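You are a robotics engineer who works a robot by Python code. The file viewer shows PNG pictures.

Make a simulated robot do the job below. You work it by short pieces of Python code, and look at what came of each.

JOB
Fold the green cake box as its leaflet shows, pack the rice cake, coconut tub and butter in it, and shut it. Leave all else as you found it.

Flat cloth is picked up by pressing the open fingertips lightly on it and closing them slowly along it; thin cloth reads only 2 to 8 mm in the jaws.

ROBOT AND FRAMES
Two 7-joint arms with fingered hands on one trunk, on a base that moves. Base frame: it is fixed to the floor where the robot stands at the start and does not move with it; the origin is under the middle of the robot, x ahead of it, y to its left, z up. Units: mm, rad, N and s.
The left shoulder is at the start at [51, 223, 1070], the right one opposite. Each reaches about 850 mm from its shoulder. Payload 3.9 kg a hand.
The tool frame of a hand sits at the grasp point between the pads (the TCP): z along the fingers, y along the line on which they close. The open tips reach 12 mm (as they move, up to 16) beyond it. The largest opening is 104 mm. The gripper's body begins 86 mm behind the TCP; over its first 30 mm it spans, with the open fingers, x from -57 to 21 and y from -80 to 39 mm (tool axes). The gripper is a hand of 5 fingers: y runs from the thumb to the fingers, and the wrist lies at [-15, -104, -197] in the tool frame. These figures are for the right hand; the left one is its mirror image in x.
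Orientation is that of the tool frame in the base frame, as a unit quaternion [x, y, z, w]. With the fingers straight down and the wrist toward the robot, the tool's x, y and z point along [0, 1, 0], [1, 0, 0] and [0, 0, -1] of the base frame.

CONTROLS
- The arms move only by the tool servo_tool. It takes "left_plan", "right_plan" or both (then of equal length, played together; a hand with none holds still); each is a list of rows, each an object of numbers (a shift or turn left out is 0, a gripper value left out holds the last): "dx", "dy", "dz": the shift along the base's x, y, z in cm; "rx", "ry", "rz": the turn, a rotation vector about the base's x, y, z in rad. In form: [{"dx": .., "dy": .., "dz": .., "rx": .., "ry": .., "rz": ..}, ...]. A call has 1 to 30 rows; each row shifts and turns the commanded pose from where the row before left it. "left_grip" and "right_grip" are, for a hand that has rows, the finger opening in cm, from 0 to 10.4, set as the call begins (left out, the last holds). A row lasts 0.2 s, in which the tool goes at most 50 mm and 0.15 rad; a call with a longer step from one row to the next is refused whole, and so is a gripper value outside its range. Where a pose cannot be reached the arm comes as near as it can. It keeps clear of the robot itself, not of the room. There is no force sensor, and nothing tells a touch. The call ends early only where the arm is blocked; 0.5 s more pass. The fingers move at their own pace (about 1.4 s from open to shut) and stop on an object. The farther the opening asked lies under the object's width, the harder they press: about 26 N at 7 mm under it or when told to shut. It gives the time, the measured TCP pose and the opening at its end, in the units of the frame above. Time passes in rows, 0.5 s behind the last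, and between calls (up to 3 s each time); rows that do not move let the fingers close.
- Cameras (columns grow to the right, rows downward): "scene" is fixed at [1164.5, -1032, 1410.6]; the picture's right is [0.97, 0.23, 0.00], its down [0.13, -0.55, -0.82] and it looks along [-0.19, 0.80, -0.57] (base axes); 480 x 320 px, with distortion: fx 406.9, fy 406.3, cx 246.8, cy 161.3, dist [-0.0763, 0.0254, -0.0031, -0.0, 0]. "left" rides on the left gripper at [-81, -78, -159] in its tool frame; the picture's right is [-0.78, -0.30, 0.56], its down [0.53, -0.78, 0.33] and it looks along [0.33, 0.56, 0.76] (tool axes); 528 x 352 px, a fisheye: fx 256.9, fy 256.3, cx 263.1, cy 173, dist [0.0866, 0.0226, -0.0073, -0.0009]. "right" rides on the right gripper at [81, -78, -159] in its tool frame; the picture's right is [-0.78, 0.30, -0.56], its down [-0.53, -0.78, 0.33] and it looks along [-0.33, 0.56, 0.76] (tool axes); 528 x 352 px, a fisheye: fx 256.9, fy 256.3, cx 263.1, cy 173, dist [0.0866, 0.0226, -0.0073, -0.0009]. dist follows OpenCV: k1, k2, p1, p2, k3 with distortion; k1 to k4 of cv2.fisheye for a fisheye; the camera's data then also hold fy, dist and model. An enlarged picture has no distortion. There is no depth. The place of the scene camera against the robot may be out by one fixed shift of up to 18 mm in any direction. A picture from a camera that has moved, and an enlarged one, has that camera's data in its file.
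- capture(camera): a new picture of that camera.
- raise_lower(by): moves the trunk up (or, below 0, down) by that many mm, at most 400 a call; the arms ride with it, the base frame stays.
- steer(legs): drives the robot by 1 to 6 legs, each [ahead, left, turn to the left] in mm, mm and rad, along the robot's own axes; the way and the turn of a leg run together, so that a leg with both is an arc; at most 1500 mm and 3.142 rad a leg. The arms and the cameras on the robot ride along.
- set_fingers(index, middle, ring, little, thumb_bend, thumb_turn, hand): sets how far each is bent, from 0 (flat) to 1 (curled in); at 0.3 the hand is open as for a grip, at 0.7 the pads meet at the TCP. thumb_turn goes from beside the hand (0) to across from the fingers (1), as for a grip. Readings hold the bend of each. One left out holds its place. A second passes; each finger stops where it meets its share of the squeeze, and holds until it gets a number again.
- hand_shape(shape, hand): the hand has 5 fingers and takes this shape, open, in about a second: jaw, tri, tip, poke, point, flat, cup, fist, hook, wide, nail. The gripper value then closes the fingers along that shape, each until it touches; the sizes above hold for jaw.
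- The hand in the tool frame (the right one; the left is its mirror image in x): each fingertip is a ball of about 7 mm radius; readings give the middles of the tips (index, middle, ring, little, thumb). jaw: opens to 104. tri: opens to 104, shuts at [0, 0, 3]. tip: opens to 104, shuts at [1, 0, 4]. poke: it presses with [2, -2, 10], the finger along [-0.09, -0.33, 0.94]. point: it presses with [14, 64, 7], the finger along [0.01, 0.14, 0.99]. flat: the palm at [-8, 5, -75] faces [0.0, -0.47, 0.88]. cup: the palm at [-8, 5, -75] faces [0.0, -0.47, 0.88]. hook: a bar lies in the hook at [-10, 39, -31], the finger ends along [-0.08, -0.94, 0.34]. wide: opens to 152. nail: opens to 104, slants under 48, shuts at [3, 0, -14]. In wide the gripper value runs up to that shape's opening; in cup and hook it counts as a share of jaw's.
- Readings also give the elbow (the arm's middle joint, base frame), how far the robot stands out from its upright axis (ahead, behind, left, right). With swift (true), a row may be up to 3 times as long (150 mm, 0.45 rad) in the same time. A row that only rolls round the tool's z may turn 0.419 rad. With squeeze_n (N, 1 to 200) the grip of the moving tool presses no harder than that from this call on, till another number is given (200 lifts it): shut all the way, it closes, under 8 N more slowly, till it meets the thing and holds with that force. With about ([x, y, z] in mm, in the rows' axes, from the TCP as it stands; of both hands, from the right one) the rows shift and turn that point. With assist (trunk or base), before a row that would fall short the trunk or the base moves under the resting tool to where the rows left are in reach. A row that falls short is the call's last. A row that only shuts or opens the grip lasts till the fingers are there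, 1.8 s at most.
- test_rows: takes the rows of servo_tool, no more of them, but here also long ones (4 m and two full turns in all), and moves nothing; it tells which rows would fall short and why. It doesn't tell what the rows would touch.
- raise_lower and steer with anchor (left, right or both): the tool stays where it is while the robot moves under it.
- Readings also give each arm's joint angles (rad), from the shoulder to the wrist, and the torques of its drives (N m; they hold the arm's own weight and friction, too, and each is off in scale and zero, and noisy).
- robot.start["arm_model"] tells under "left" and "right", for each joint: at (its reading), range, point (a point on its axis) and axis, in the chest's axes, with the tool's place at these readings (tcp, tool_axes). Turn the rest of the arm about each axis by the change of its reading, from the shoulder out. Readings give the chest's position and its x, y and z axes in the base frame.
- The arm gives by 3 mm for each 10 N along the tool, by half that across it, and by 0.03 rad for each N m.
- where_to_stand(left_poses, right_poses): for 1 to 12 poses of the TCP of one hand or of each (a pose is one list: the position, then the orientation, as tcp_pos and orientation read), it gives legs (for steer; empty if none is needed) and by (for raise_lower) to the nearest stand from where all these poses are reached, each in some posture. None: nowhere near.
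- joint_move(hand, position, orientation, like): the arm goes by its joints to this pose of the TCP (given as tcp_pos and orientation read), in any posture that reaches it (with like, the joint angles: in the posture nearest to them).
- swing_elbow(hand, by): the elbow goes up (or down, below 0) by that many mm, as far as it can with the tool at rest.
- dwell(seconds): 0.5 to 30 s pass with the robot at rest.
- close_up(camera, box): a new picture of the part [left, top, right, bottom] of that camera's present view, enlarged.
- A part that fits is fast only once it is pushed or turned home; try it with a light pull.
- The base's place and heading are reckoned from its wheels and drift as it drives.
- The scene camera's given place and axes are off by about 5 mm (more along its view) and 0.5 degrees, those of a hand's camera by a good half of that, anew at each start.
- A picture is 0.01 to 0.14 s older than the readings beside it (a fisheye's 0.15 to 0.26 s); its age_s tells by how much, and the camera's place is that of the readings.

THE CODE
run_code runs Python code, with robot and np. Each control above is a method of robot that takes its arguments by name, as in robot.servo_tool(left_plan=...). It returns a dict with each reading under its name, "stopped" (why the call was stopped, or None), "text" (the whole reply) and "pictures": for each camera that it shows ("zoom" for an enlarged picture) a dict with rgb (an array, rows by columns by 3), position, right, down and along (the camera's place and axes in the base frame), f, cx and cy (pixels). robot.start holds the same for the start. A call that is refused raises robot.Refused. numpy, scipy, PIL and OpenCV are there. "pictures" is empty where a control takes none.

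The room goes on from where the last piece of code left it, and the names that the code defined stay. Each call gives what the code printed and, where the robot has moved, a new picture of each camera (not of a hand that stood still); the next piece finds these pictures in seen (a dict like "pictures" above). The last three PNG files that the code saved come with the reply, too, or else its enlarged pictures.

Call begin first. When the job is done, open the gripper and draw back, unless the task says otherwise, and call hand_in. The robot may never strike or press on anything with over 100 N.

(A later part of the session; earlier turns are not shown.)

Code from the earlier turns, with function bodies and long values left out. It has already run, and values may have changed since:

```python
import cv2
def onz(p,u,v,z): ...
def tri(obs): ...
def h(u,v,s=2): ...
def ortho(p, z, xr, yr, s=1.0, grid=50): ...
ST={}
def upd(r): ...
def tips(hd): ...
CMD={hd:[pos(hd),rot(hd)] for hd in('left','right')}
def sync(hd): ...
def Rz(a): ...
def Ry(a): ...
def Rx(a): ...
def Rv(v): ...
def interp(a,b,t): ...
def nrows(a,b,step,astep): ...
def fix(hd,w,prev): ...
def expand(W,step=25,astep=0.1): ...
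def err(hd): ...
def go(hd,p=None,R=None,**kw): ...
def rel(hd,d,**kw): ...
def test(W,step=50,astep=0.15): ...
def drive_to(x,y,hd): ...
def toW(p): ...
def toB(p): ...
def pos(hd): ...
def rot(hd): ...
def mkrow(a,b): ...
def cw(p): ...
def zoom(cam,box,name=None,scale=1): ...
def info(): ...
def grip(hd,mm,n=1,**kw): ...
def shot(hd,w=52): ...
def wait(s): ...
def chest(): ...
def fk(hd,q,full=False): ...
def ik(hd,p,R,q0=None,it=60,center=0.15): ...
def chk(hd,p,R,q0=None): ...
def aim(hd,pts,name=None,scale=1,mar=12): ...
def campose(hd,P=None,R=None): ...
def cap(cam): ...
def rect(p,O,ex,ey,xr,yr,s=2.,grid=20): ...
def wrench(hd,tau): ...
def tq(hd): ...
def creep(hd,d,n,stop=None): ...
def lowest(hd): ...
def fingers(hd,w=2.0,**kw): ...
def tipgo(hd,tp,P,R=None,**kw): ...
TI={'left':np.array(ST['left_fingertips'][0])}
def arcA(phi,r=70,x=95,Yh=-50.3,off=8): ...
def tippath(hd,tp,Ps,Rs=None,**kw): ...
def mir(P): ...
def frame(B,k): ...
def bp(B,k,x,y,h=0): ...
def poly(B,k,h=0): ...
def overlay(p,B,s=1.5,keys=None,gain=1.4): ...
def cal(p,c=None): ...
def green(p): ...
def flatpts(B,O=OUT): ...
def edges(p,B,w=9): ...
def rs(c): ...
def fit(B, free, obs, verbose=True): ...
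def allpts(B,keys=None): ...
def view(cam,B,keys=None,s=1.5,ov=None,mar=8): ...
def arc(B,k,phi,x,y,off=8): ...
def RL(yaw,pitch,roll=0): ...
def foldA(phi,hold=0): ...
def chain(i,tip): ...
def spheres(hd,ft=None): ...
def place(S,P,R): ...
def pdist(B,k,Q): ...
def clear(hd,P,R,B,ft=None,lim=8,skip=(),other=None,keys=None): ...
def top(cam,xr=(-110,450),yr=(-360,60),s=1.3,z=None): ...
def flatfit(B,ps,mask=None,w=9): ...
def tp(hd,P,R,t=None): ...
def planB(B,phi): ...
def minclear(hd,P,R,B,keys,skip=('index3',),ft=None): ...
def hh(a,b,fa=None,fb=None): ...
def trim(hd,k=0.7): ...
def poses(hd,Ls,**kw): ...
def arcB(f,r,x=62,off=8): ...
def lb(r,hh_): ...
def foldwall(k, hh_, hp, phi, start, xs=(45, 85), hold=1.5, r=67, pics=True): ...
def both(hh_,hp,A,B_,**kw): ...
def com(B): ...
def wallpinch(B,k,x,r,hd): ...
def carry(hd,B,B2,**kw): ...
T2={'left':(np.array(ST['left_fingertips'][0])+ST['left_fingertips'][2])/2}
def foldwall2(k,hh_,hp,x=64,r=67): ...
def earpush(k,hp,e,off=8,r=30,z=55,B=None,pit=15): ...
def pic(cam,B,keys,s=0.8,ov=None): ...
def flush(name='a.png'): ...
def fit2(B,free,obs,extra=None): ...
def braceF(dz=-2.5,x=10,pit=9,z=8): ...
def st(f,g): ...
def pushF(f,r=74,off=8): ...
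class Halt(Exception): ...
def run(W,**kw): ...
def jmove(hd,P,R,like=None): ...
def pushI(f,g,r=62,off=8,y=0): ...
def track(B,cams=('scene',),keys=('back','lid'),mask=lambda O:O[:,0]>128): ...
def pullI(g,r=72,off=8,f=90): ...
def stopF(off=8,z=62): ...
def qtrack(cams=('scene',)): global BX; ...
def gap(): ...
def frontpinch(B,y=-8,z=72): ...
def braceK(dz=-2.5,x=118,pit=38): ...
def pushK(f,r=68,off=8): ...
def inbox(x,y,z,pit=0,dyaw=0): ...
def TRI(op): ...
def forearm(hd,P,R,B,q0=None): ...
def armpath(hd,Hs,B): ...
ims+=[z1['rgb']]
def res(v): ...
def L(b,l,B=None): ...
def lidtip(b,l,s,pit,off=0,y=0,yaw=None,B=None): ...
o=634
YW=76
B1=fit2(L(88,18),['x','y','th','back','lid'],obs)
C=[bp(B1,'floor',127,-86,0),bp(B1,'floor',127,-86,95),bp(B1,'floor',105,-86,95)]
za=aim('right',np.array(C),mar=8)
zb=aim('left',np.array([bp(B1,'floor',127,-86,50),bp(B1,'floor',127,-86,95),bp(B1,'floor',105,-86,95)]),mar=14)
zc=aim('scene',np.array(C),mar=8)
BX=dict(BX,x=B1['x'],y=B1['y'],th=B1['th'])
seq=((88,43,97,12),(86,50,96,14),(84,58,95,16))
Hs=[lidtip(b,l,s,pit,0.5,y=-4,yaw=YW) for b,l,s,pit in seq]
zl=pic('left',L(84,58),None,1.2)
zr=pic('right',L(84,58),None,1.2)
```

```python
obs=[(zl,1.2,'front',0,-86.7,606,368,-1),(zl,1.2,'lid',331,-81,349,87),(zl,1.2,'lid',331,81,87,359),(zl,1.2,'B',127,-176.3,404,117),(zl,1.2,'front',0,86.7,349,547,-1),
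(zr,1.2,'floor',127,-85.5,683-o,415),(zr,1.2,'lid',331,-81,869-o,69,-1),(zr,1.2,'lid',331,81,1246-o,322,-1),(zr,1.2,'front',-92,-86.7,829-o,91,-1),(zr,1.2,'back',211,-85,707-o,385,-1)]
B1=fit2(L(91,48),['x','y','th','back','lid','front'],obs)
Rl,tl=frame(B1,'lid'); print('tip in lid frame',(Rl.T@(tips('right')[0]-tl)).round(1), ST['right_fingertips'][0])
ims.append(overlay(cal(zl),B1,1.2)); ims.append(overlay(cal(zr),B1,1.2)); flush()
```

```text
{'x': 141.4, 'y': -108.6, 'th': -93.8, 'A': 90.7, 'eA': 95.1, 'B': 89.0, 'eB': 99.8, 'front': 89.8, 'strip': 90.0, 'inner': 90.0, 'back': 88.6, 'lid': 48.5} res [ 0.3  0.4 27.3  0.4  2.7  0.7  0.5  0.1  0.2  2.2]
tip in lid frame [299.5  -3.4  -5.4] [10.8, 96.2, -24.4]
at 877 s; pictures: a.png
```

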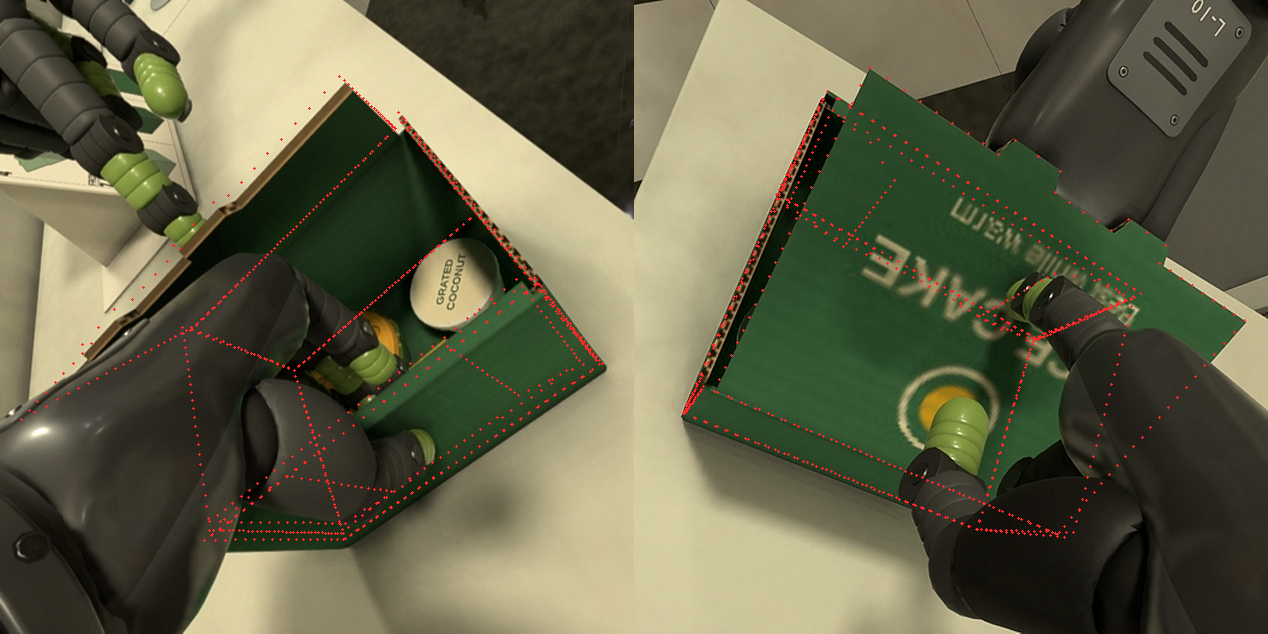

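```python
Hs=[lidtip(b,l,s,pit,off,y=-4,yaw=YW) for b,l,s,pit,off in((84,45,90,12,0),(76,39,92,6,0),(68,33,95,0,0),(60,28,98,-5,3),(58,24,100,-8,20))]
poses('right',Hs,step=10)
go('left',CMD['left'][0]+[0,0,1.5],CMD['left'][1])
grip('left',20,4); grip('left',40,4)
go('left',CMD['left'][0]+[0,0,50],CMD['left'][1],step=12)
zl=pic('left',L(60,28),None,1.2); zr=pic('right',L(60,28),None,1.2); flush()
```

```text
right at [ 113.1 -415.1  912.9] err [-1.7 -1.   0.3] deg [-0.3  0.1  0.1]
left at [ 130.  -109.2  850.9] err [-0.7 -0.6  0.1] deg [-0.1  0.1 -0.1]
left at [ 130.2 -110.   901.2] err [-0.5 -1.4  0.4] deg [-0.2 -0.  -0.1]
at 887 s; pictures: scene, right, left, a.png
```

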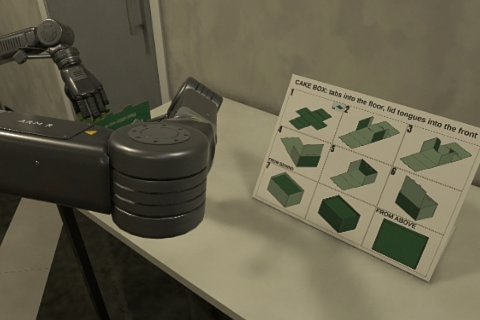

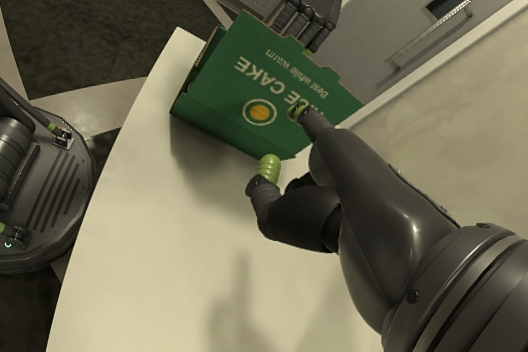

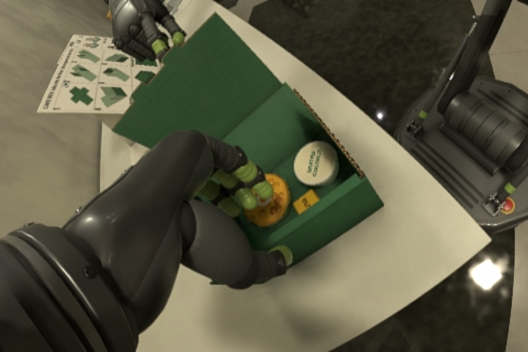

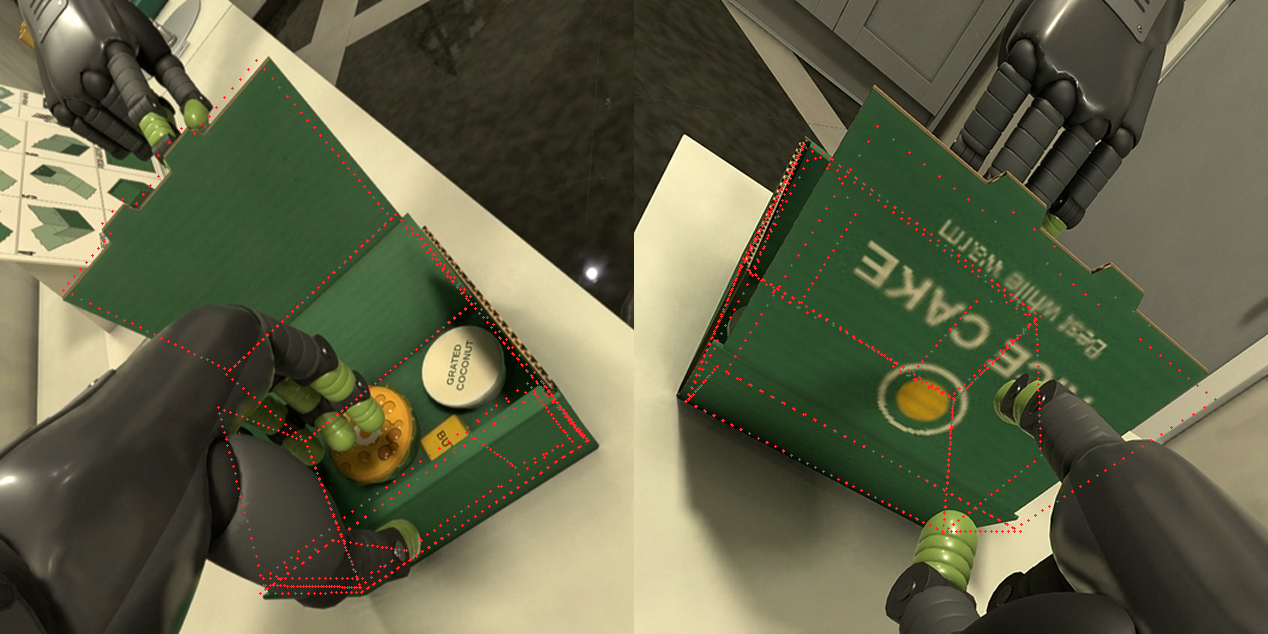

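```python
obs=[(zl,1.2,'front',0,-86.7,598,446,-1),(zl,1.2,'lid',331,-81,268,57),(zl,1.2,'lid',331,81,64,296),(zl,1.2,'B',127,-176.3,425,228),(zl,1.2,'back',211,-85,408,213),(zl,1.2,'front',-92,-86.7,560,393,-1),
(zr,1.2,'floor',127,-85.5,678-o,398),(zr,1.2,'lid',331,-81,875-o,87),(zr,1.2,'lid',331,81,1208-o,372),(zr,1.2,'front',-92,-86.7,808-o,137,-1),(zr,1.2,'back',211,-85,711-o,343,-1),(zr,1.2,'back',211,85,1018-o,517,-1)]
BX=fit2(L(63,28),['x','y','th','back','lid','front'],obs)
ims.append(overlay(cal(zl),BX,1.2)); ims.append(overlay(cal(zr),BX,1.2)); flush()
RS=RL(BX['th']+3,-4)
def stop2(off,z=74,y=-4,B=None,R=None): 
    B=B or BX; return tp('left',bp(B,'front',-z,y,-8-off),RL(B['th'],-4) if R is None else R,T2['left'])
H=stop2(40); print(H[0]); chk('left',*H); chk('left',*stop2(0))
poses('left',[(pos('left')+[0,60,20],rot('left')),(H[0]+[0,10,60],H[1])],step=25)
upd(robot.hand_shape(shape='point',hand='left')); wait(3)
fingers('left',w=4,index=0,ring=0); fingers('left',w=4,index=0,ring=0)
info()
```

```text
{'x': 138.7, 'y': -108.6, 'th': -94.4, 'A': 90.7, 'eA': 95.1, 'B': 89.0, 'eB': 99.8, 'front': 89.3, 'strip': 90.0, 'inner': 90.0, 'back': 65.7, 'lid': 24.6} res [0.5 0.6 0.2 0.9 0.6 0.6 1.1 0.2 0.7 1.6 1.2 1.1]
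[136.4  35.6 824.8]
left [136.4  35.6 824.8] e 0.0 margin 0.70 q [0.81, 0.89, -0.9, 1.51, 1.79, -1.31, -1.3] elbow [-119.1  268.  1031.2]
left [133.3  -4.3 825.3] e 0.0 margin 0.75 q [0.83, 0.84, -0.94, 1.57, 1.74, -1.26, -1.2] elbow [-108.7  257.  1024.9]
left at [135.9  44.7 884.9] err [-0.5 -0.9  0.1] deg [ 0.1 -0.4 -0.1]
left [0.0, 1.0, 0.17, 1.0, 0.98, 0.87] [[-12.7, 96.0, -25.1], [10.4, -6.7, -56.3], [31.2, 77.7, -12.8], [38.1, -9.7, -67.4], [-18.3, 30.6, -27.8]]
left [0.0, 1.0, 0.0, 1.0, 0.98, 0.87] [[-12.7, 96.0, -25.1], [10.4, -6.7, -56.3], [32.7, 97.5, -23.7], [38.1, -9.7, -67.4], [-18.3, 30.6, -27.8]]
robot [-298.8 -202.7    0. ] 0.4 chest [-319.  -200.9 1178.4] [-293.0, 99.0]
left [135.9  44.7 884.9] elbow [-121.6  279.5 1050.9] q [0.878, 0.944, -0.838, 1.59, 1.829, -1.398, -1.208] fingers [0.0, 1.0, 0.0, 1.0, 0.98, 0.87]
right [ 112.7 -413.7  913.2] elbow [-141.3 -720.7 1160.7] q [1.517, 1.201, -1.723, 1.892, 2.079, -0.78, -0.934] fingers [0.0, 1.0, 1.0, 1.0, 0.98, 0.87]
at 905 s; pictures: scene, left, a.png
```

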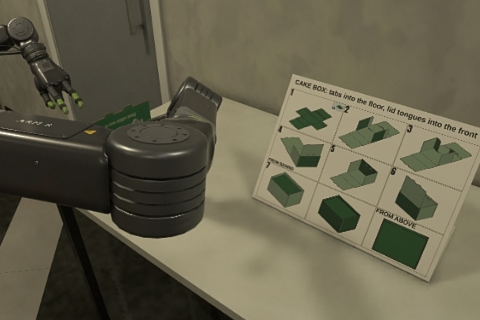

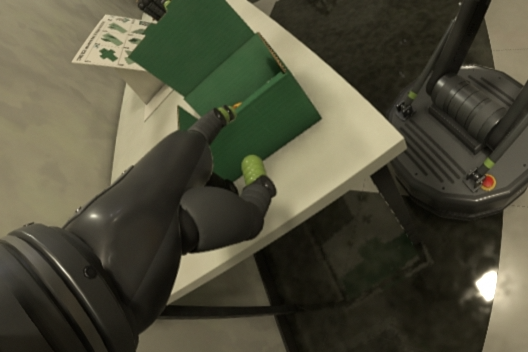

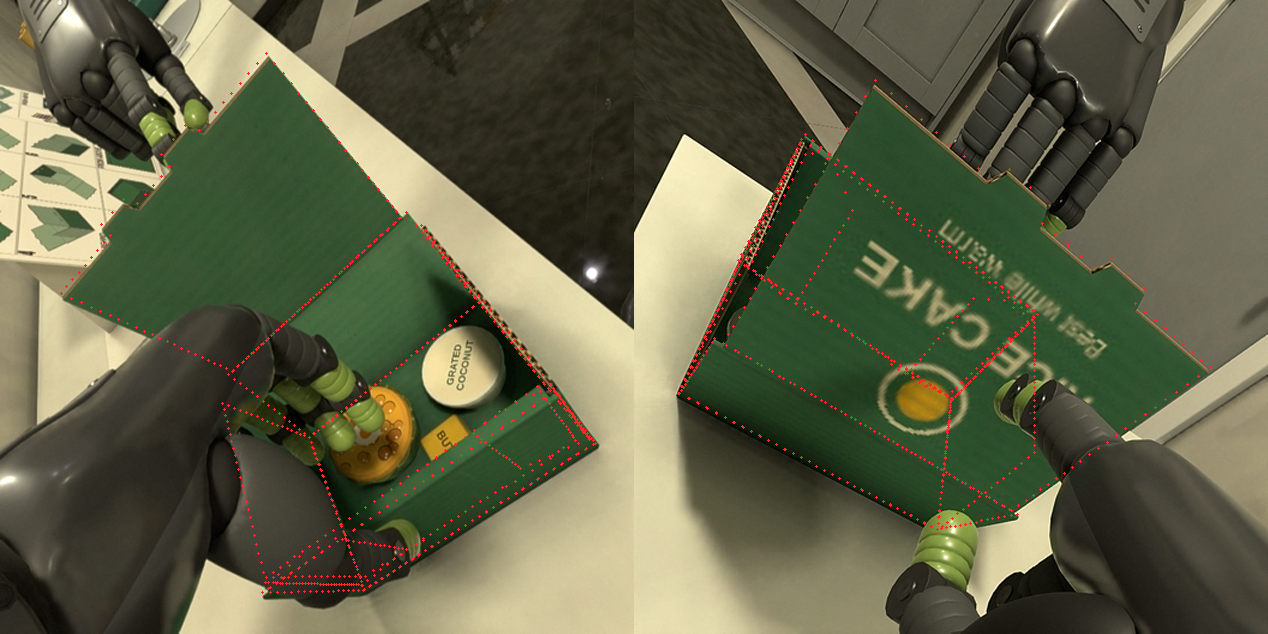

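```python
T2['left']=np.array([10,96.7,-24.4])
print(clear('left',*stop2(0),BX,skip=('index3','ring3'),lim=15))
poses('left',[stop2(25)],step=20); trim('left'); poses('left',[stop2(0.5)],step=8)
TI['right']=np.array([12.3,95.9,-24.5])
poses('right',[lidtip(65.7,24.6,108,-4,12,y=-4,yaw=YW)],step=15); trim('right')
seq=((65.7,24.6,108,-4),(74,30,107,0),(81,37,106,5),(84,46,105,10),(84,57,103,16),(83,68,101,21))
Hs=[lidtip(b,l,s,pit,0,y=-4,yaw=YW) for b,l,s,pit in seq]
print([clear('right',*H,L(q[0],q[1]),skip=('index3',),lim=10) for H,q in zip(Hs,seq)])
poses('right',Hs,step=8)
zl=pic('left',L(83,68),None,1.2); zr=pic('right',L(83,68),None,1.2); flush()
print(ST['right_fingertips'][0],ST['left_fingertips'])
```

```text
[]
left at [134.   18.6 825.1] err [-0.6 -2.1 -0.2] deg [ 0.1 -0.1 -0.1]
left at [132.7  -2.4 826.3] err [-0.1  1.2  0.7] deg [ 0.1 -0.1 -0.1]
right at [ 109.8 -383.4  937. ] err [-0.3 -0.5  0.7] deg [-0.3  0.3 -0.1]
[[], [], [], [], [], []]
right at [ 118.7 -259.5  934.1] err [-0.1 -0.2  0.5] deg [0.4 0.1 0.5]
[13.8, 98.2, -26.5] [[-11.7, 96.2, -24.1], [10.4, -6.7, -56.3], [32.5, 96.7, -23.7], [38.1, -9.7, -67.4], [-18.3, 30.6, -27.8]]
at 913 s; pictures: scene, right, left, a.png
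```

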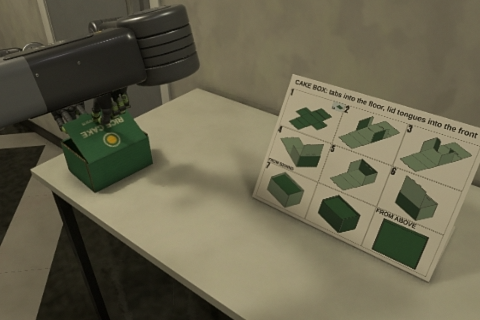

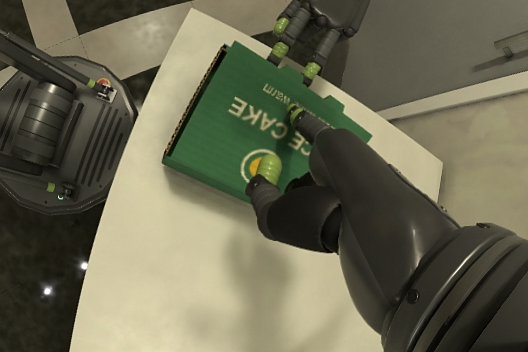

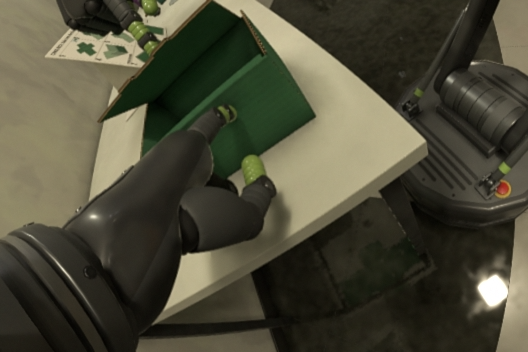

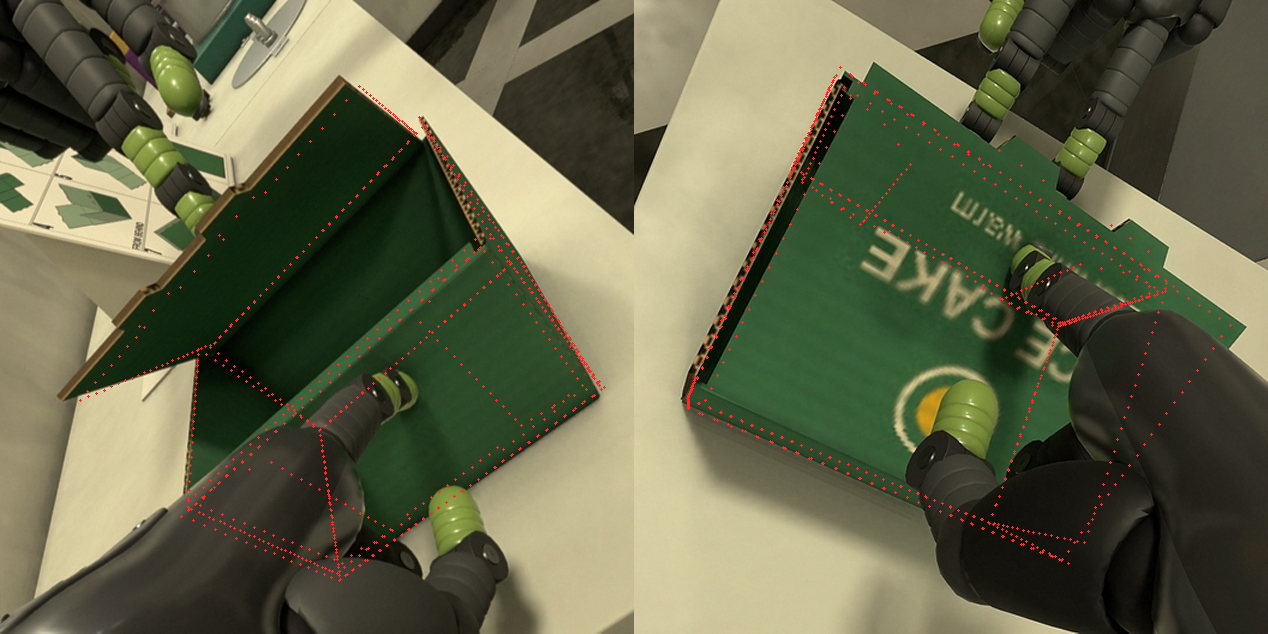

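```python
obs=[(zl,1.2,'front',0,-86.7,599,396,-1),(zl,1.2,'lid',331,-81,342,78),(zl,1.2,'lid',331,81,60,396),(zl,1.2,'B',127,-176.3,421,118),(zl,1.2,'front',-92,-86.7,487,250,-1),
(zr,1.2,'floor',127,-85.5,683-o,402),(zr,1.2,'lid',331,-81,874-o,62,-1),(zr,1.2,'lid',331,81,1246-o,327,-1),(zr,1.2,'front',-92,-86.7,846-o,70,-1),(zr,1.2,'back',211,-85,697-o,380,-1)]
B1=fit2(L(87,60),['x','y','th','back','lid'],obs)
Rl,tl=frame(B1,'lid'); print('tip in lid frame',(Rl.T@(tips('right')[0]-tl)).round(1), ST['right_fingertips'][0])
ims.append(overlay(cal(zl),B1,1.2)); ims.append(overlay(cal(zr),B1,1.2)); flush()
```

```text
{'x': 141.3, 'y': -111.3, 'th': -96.1, 'A': 90.7, 'eA': 95.1, 'B': 89.0, 'eB': 99.8, 'front': 89.3, 'strip': 90.0, 'inner': 90.0, 'back': 89.2, 'lid': 58.3} res [0.5 0.3 0.1 0.5 0.6 1.6 0.3 0.5 0.7 2.9]
tip in lid frame [309.9  -7.4  -5.2] [13.8, 98.2, -26.5]
at 913 s; pictures: a.png
```

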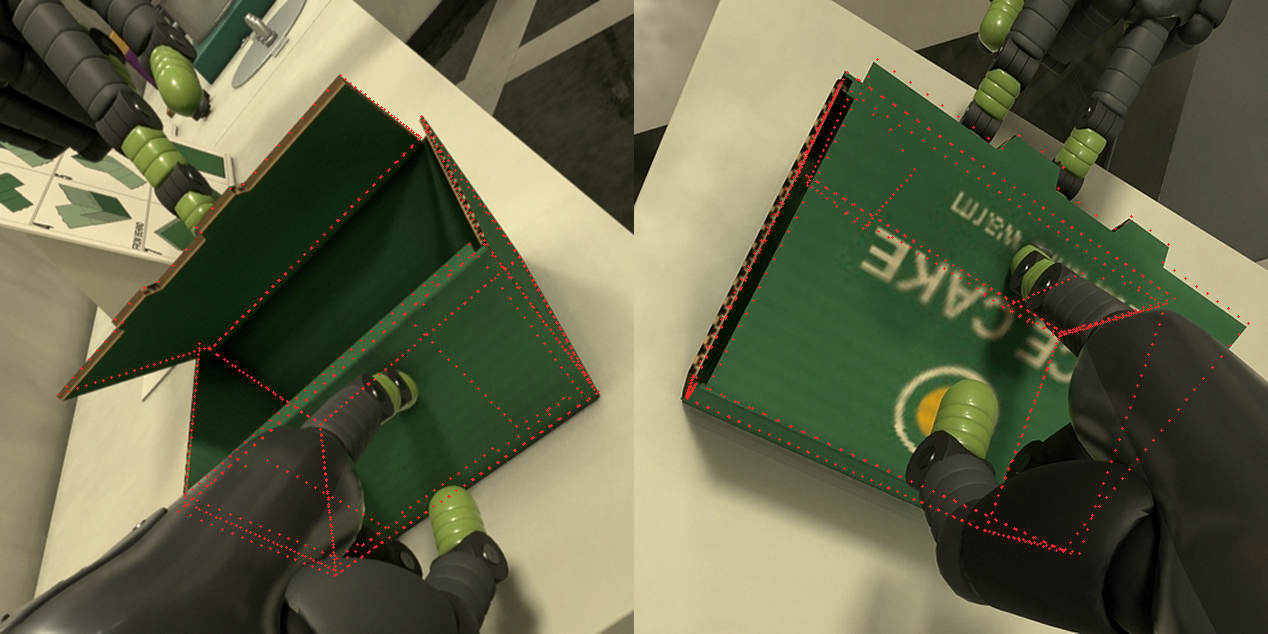

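```python
BX=dict(BX,x=B1['x'],y=B1['y'],th=B1['th'])
TI['right']=np.array([13.5,97,-25.5])
seq=((87,66,98.5,23),(84,75,98,26),(81,83,97.5,28),(79,89,97,30))
Hs=[lidtip(b,l,s,pit,-2,y=-7,yaw=YW) for b,l,s,pit in seq]
print([clear('right',*H,L(q[0],q[1]),skip=('index3',),lim=10) for H,q in zip(Hs,seq)])
poses('right',Hs,step=6)
zl=pic('left',L(79,89),None,1.2); zr=pic('right',L(79,89),None,1.2); flush()
print(ST['right_fingertips'][0],ST['left_fingertips'])
```

```text
[[], [], [], []]
right at [ 117.9 -257.9  918.2] err [-0.8 -1.1  0.5] deg [0.4 0.1 0.1]
[13.4, 99.5, -29.8] [[-11.7, 96.2, -24.1], [10.4, -6.7, -56.3], [32.5, 96.7, -23.7], [38.1, -9.7, -67.4], [-18.3, 30.6, -27.8]]
at 915 s; pictures: scene, right, a.png
```

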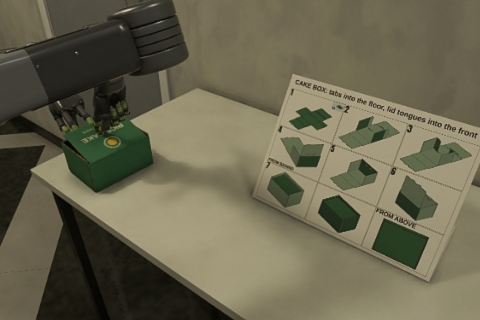

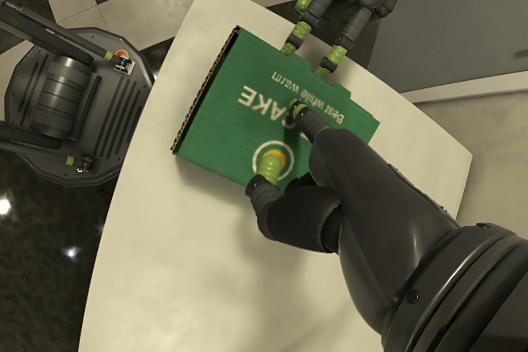

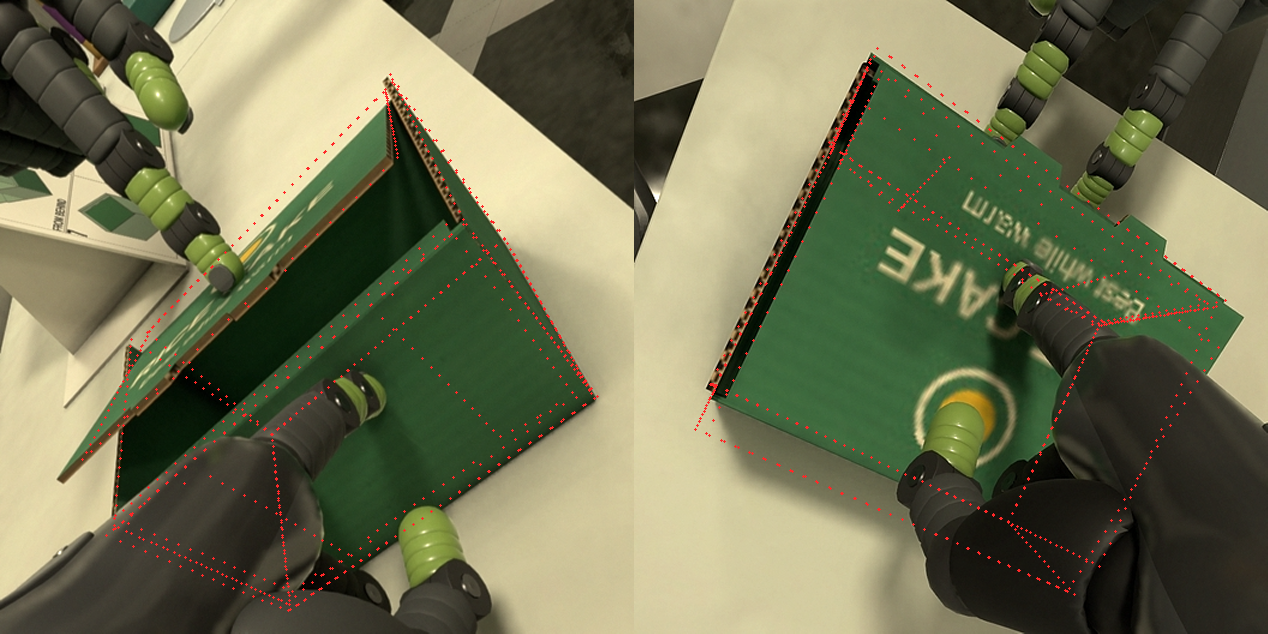

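```python
obs=[(zl,1.2,'front',0,-86.7,594,398,-1),(zl,1.2,'lid',331,-81,390,158),(zl,1.2,'lid',331,81,60,479),(zl,1.2,'B',127,-176.3,387,78),(zl,1.2,'front',-92,-86.7,463,224,-1),(zl,1.2,'A',127,176.3,129,347),(zl,1.2,'lid',211,-81,386,106,-1),
(zr,1.2,'B',127,-176.3,711-o,389),(zr,1.2,'lid',331,-81,884-o,66,-1),(zr,1.2,'lid',331,81,1244-o,317,-1),(zr,1.2,'front',-92,-86.7,872-o,53,-1),(zr,1.2,'back',211,-85,717-o,398,-1)]
B1=fit2(L(90,75),['x','y','th','back','lid'],obs)
Rl,tl=frame(B1,'lid'); print('tip in lid frame',(Rl.T@(tips('right')[0]-tl)).round(1), ST['right_fingertips'][0])
ims.append(overlay(cal(zl),B1,1.2)); ims.append(overlay(cal(zr),B1,1.2)); flush()
```

```text
{'x': 140.9, 'y': -111.7, 'th': -95.2, 'A': 90.7, 'eA': 95.1, 'B': 89.0, 'eB': 99.8, 'front': 89.3, 'strip': 90.0, 'inner': 90.0, 'back': 89.3, 'lid': 75.8} res [1.  0.3 0.1 0.9 0.6 0.8 1.4 0.9 1.2 0.8 0.4 1.1]
tip in lid frame [297.9  -7.6  -6. ] [13.4, 99.5, -29.8]
at 915 s; pictures: a.png
```

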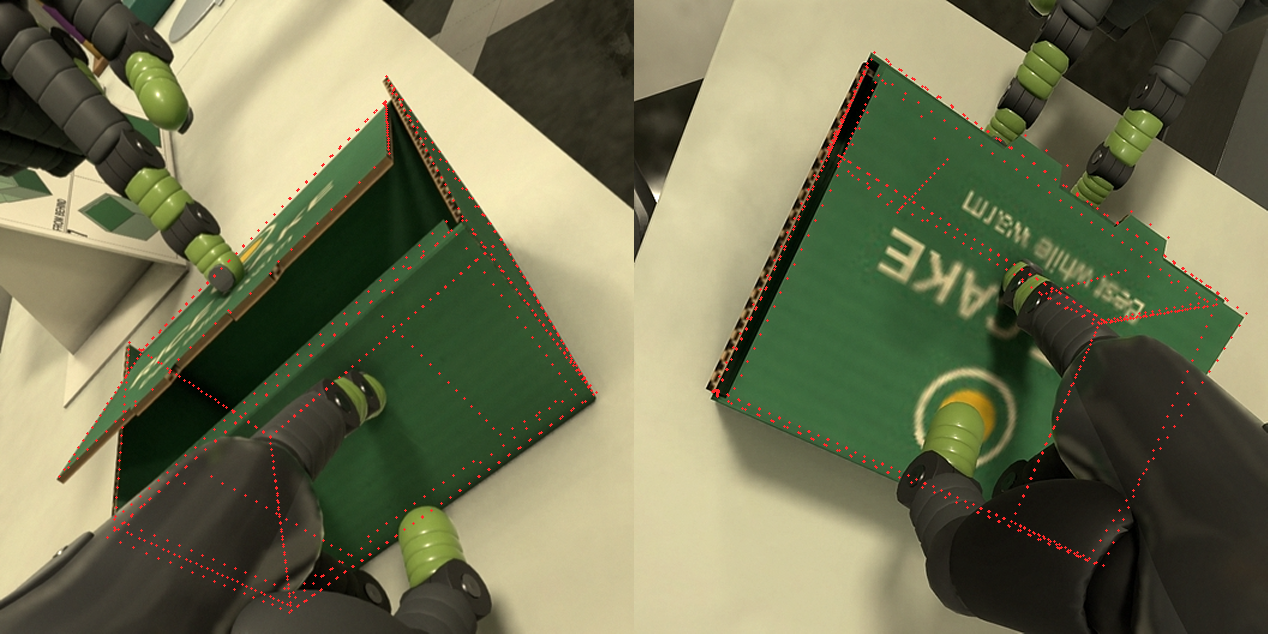

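```python
BX=dict(BX,x=B1['x'],y=B1['y'],th=B1['th'])
TI['right']=np.array([13.4,99.5,-29.8])
seq=((89.3,80,90,30),(89.3,83,93,30),(89.3,86.5,96,30))
Hs=[lidtip(b,l,s,pit,-2,y=-5,yaw=YW) for b,l,s,pit in seq]
poses('right',Hs,step=4)
def look(B,ov=True):
    global zl,zr
    Q=np.array([bp(B,'floor',x,y,z) for x in(0,25) for y in(-45,45) for z in(80,100)])
    zl=aim('left',Q,mar=6); zr=aim('right',Q,mar=6)
    for z in(zl,zr): ims.append(overlay(cal(z),B,1.2,['lid','strip'] if ov else ['floor'],gain=1.7))
    flush()
look(L(89.3,86.5))
print(ST['right_fingertips'][0],ST['left_fingertips'])
```

```text
right at [ 120.1 -245.5  905.6] err [-1.4 -0.4  1.8] deg [ 0.8 -0.   0.3]
[10.7, 94.0, -22.0] [[-11.5, 96.1, -24.8], [10.4, -6.7, -56.3], [31.8, 95.3, -21.0], [38.1, -9.7, -67.4], [-18.3, 30.6, -27.8]]
at 917 s; pictures: scene, right, a.png
```

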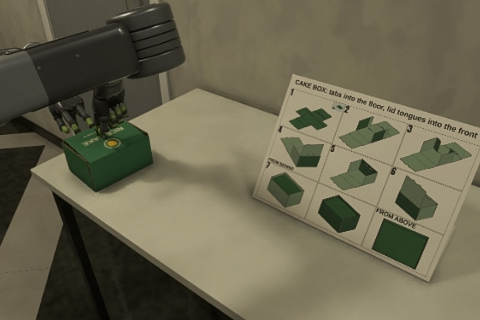

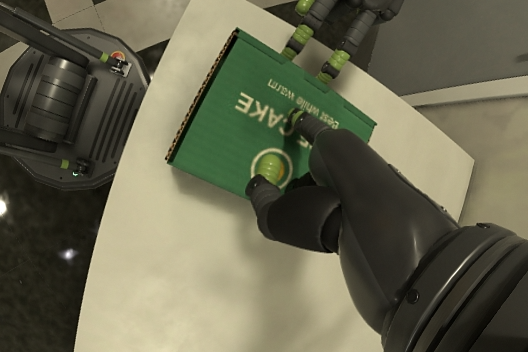

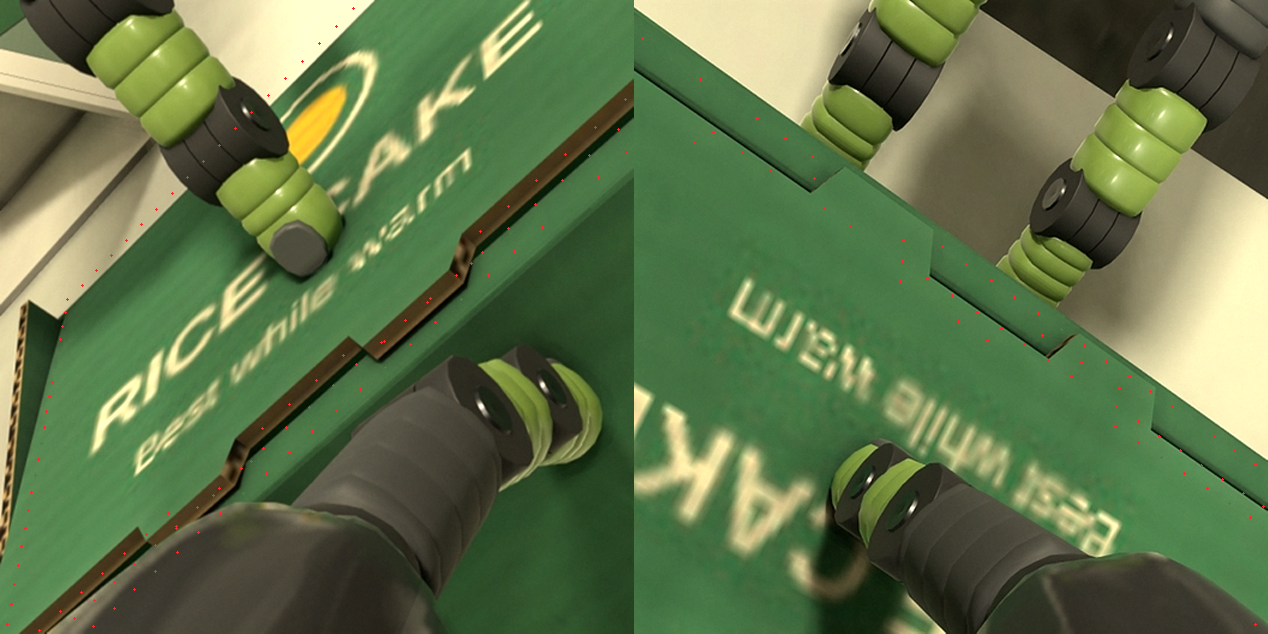

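```python
t0=np.array(ST['right_joint torques'])
ex=frame(BX,'floor')[0][:,0]
go('right',CMD['right'][0]+[0,0,-4]+ex*1.5,CMD['right'][1],step=2)
print(ST['right_fingertips'][0],wrench('right',np.array(ST['right_joint torques'])-t0))
Rl,tl=frame(BX,'floor'); print('tip',(Rl.T@(tips('right')[0]-tl)).round(1))
look(L(89.3,86.5))
```

```text
right at [ 119.9 -248.7  904.5] err [-1.5 -2.1  4.7] deg [ 1.6 -0.4  0.4]
[11.1, 96.3, -24.2] [-1.2 -2.5  6. ]
tip [41.5 -5.4 97.2]
at 918 s; pictures: scene, a.png
```

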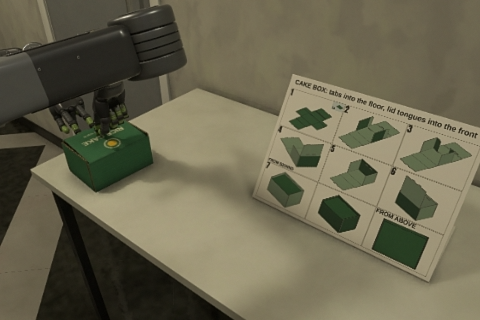

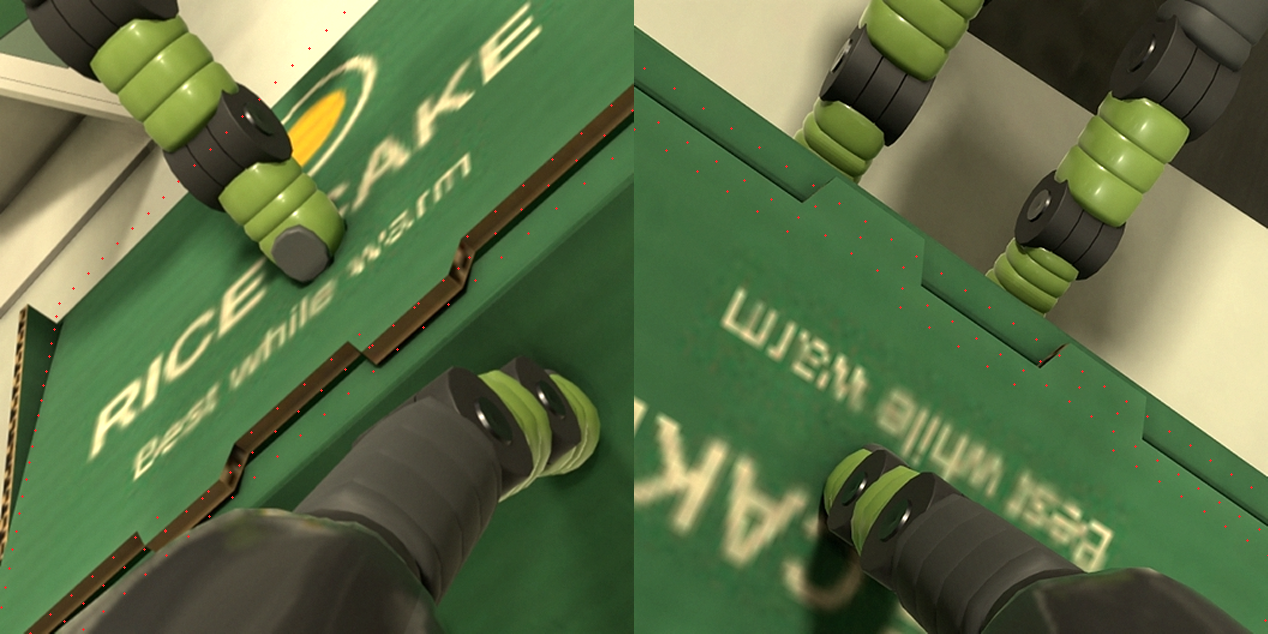

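```python
def loc(hd,i=0,B=None):
    Rl,tl=frame(B or BX,'floor'); return (Rl.T@(tips(hd)[i]-tl)).round(1)
def mv(hd,dx=0,dz=0,dy=0,step=3):
    Rl,tl=frame(BX,'floor'); go(hd,CMD[hd][0]+Rl@np.array([dx,dy,dz],float),CMD[hd][1],step=step)
mv('right',dx=20,dz=-1,step=4)
print(ST['right_fingertips'][0],wrench('right',np.array(ST['right_joint torques'])-t0),loc('right'))
zl=pic('left',L(89.3,86.5),None,1.2); zr=pic('right',L(89.3,86.5),None,1.2); flush()
```

```text
right at [ 118.1 -267.4  899.7] err [-1.5 -0.8  0.9] deg [ 0.2 -0.1  0. ]
[11.6, 100.1, -28.9] [ 1.3  1.4 -4.9] [55.3 -4.7 92.3]
at 920 s; pictures: scene, right, a.png
```

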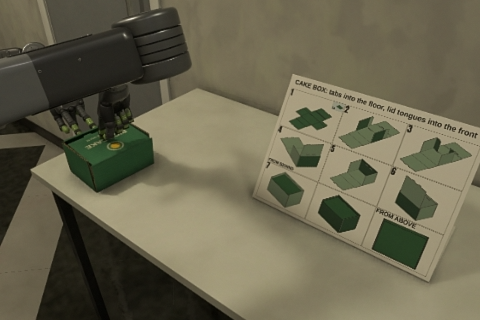

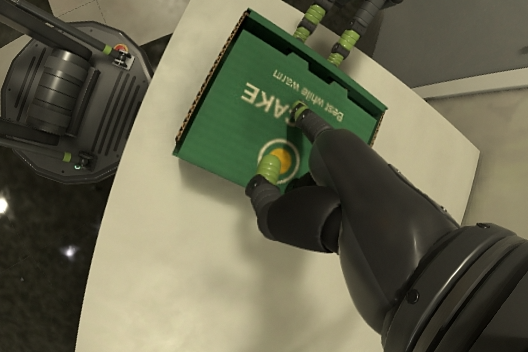

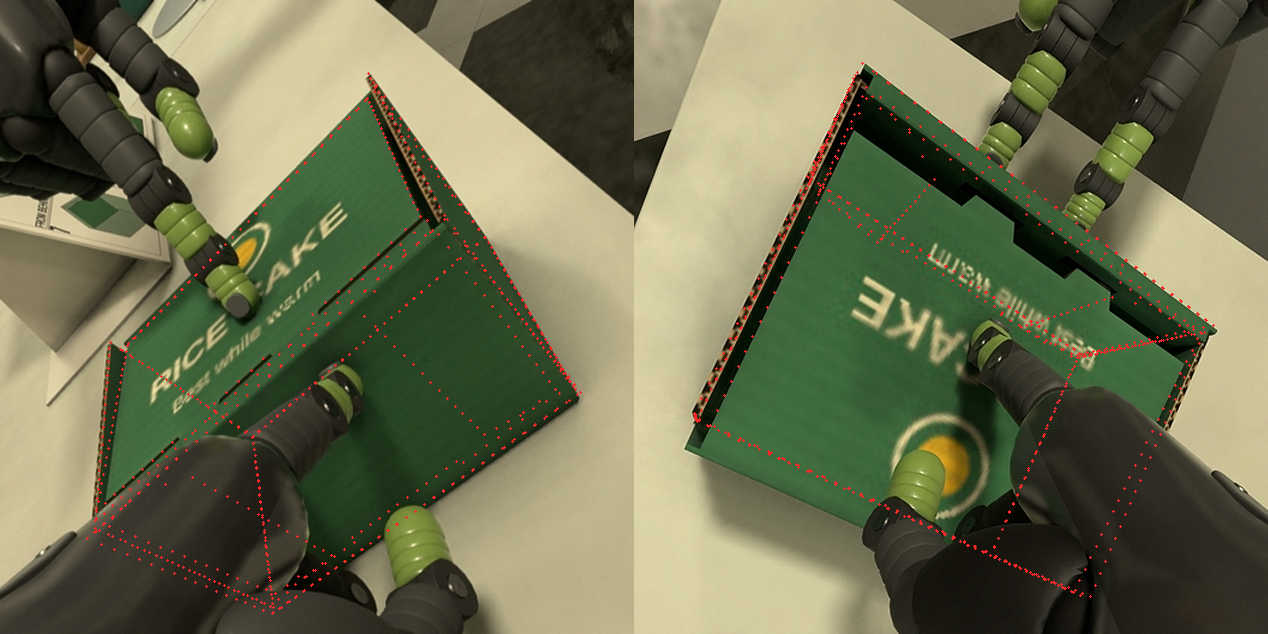

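```python
obs=[(zl,1.2,'front',0,-86.7,578,398,-1),(zl,1.2,'lid',331,-81,422,217,-1),(zl,1.2,'B',127,-176.3,369,74),(zl,1.2,'front',-92,-86.7,446,222,-1),(zl,1.2,'A',127,176.3,110,346),(zl,1.2,'lid',211,-81,366,96,-1),
(zr,1.2,'B',127,-176.3,696-o,415),(zr,1.2,'lid',331,-81,855-o,128,-1),(zr,1.2,'lid',331,81,1190-o,362,-1),(zr,1.2,'front',-92,-86.7,865-o,63,-1),(zr,1.2,'front',-92,86.7,1216-o,330,-1),(zr,1.2,'back',211,-85,685-o,448,-1)]
B1=fit2(L(81,97),['x','y','th','back','lid'],obs)
Rl,tl=frame(B1,'lid'); print('tip in lid frame',(Rl.T@(tips('right')[0]-tl)).round(1), ST['right_fingertips'][0])
Rf,tf=frame(B1,'floor'); print('tongue tip',(Rf.T@(bp(B1,'lid',337,24)-tf)).round(1))
Q=np.array([bp(B1,'floor',x,y,z) for x in(0,25) for y in(-42,42) for z in(78,95)])
zr2=aim('right',Q,mar=4); ims.append(cv2.resize(np.clip(zr2['rgb']*2.6,0,255).astype(np.uint8),None,fx=1.8,fy=1.8,interpolation=cv2.INTER_CUBIC)); flush()
```

```text
{'x': 141.3, 'y': -112.3, 'th': -95.4, 'A': 90.7, 'eA': 95.1, 'B': 89.0, 'eB': 99.8, 'front': 89.3, 'strip': 90.0, 'inner': 90.0, 'back': 83.8, 'lid': 93.8} res [1.2 0.5 0.9 0.9 1.1 1.2 1.  0.3 1.4 0.4 0.5 0.6]
tip in lid frame [292.6  -4.9  -5.4] [11.6, 100.1, -28.9]
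tongue tip [10.2 24.  88.8]
at 920 s; pictures: a.png
```

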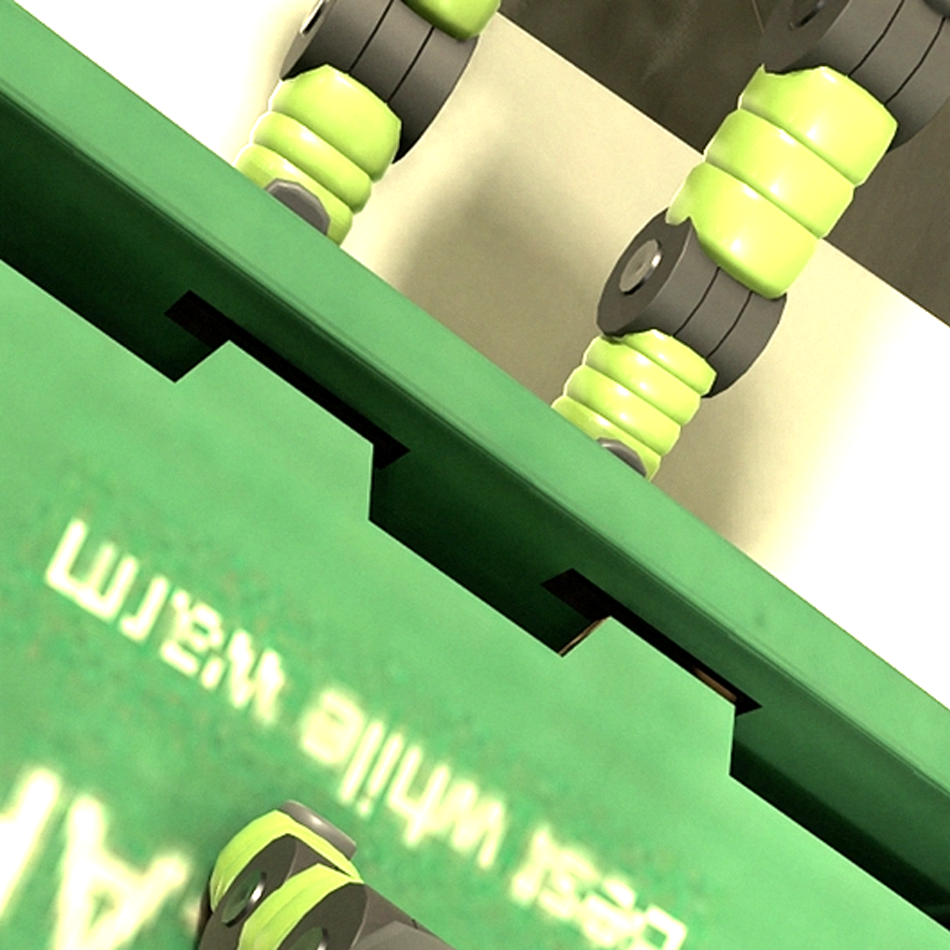

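```python
BX=dict(BX,x=B1['x'],y=B1['y'],th=B1['th'])
def slots():
    Q=np.array([bp(BX,'floor',x,y,z) for x in(0,25) for y in(-42,42) for z in(78,95)])
    z=aim('right',Q,mar=4); ims.append(cv2.resize(np.clip(z['rgb']*2.3,0,255).astype(np.uint8),None,fx=1.2,fy=1.2,interpolation=cv2.INTER_CUBIC)); return z
mv('right',dz=-2.2,step=3); print(ST['right_fingertips'][0],loc('right')); slots()
mv('right',dx=-8,step=2); print(ST['right_fingertips'][0],loc('right')); slots(); flush()
```

```text
right at [ 118.2 -266.9  896.2] err [-1.4 -0.3 -0.4] deg [0.1 0.1 0.2]
[10.8, 102.1, -31.5] [51.4 -3.9 89.9]
right at [ 119.1 -259.7  895.2] err [-1.2 -1.1 -1.4] deg [-0.   0.   0.2]
[10.4, 99.9, -28.6] [47.6 -3.8 87.2]
at 922 s; pictures: scene, right, a.png
```

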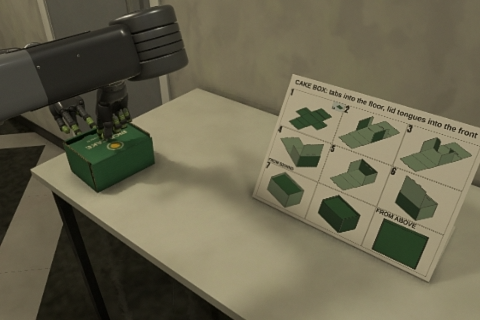

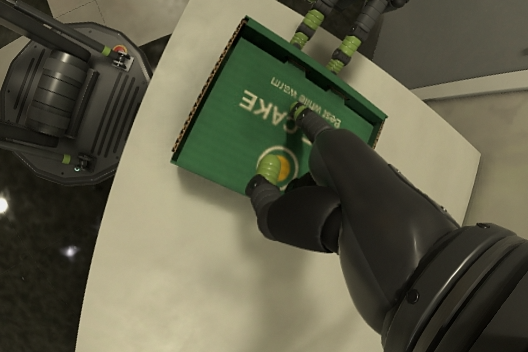

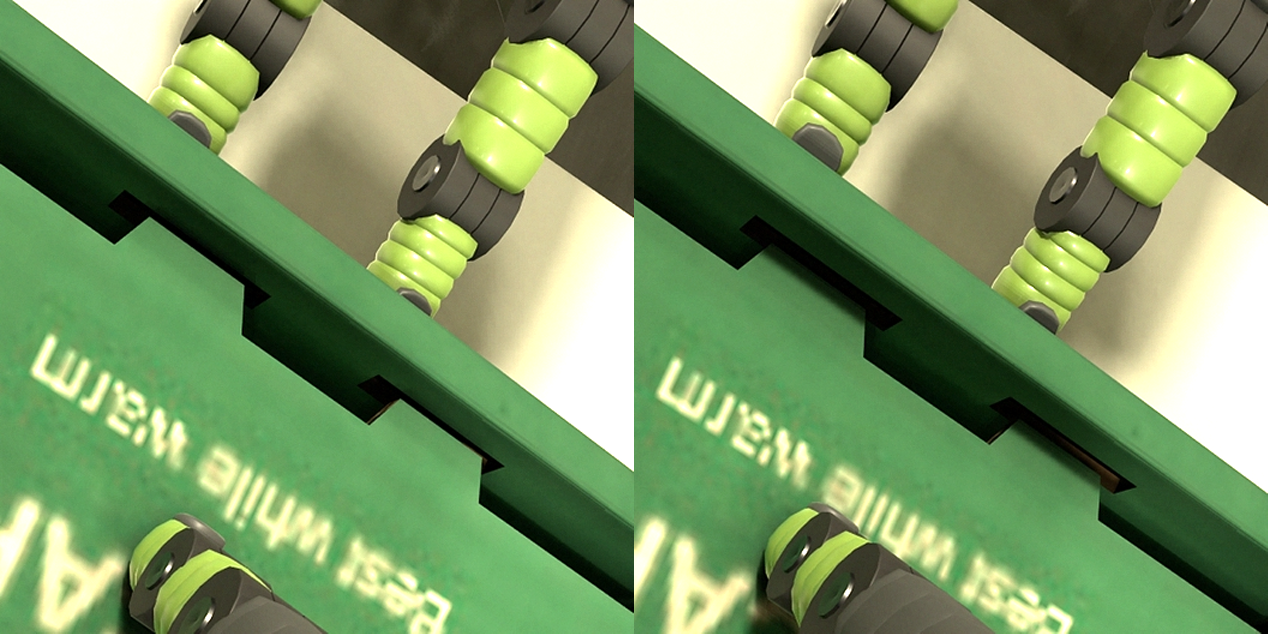

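```python
mv('right',dx=-4,dz=3.3,step=1.5); print(ST['right_fingertips'][0],loc('right')); slots()
mv('right',dx=-5,dz=0.7,step=1.5); print(ST['right_fingertips'][0],loc('right')); slots(); flush()
```

```text
right at [ 119.5 -256.6  900. ] err [-1.1 -2.   0.1] deg [0.1 0.1 0.2]
[10.8, 95.6, -23.6] [50.5 -4.9 90.1]
right at [ 119.  -251.   900.5] err [-2.2 -1.4 -0.1] deg [0.  0.1 0.1]
[12.3, 96.3, -25.1] [43.5 -7.1 91.3]
at 925 s; pictures: scene, right, a.png
```

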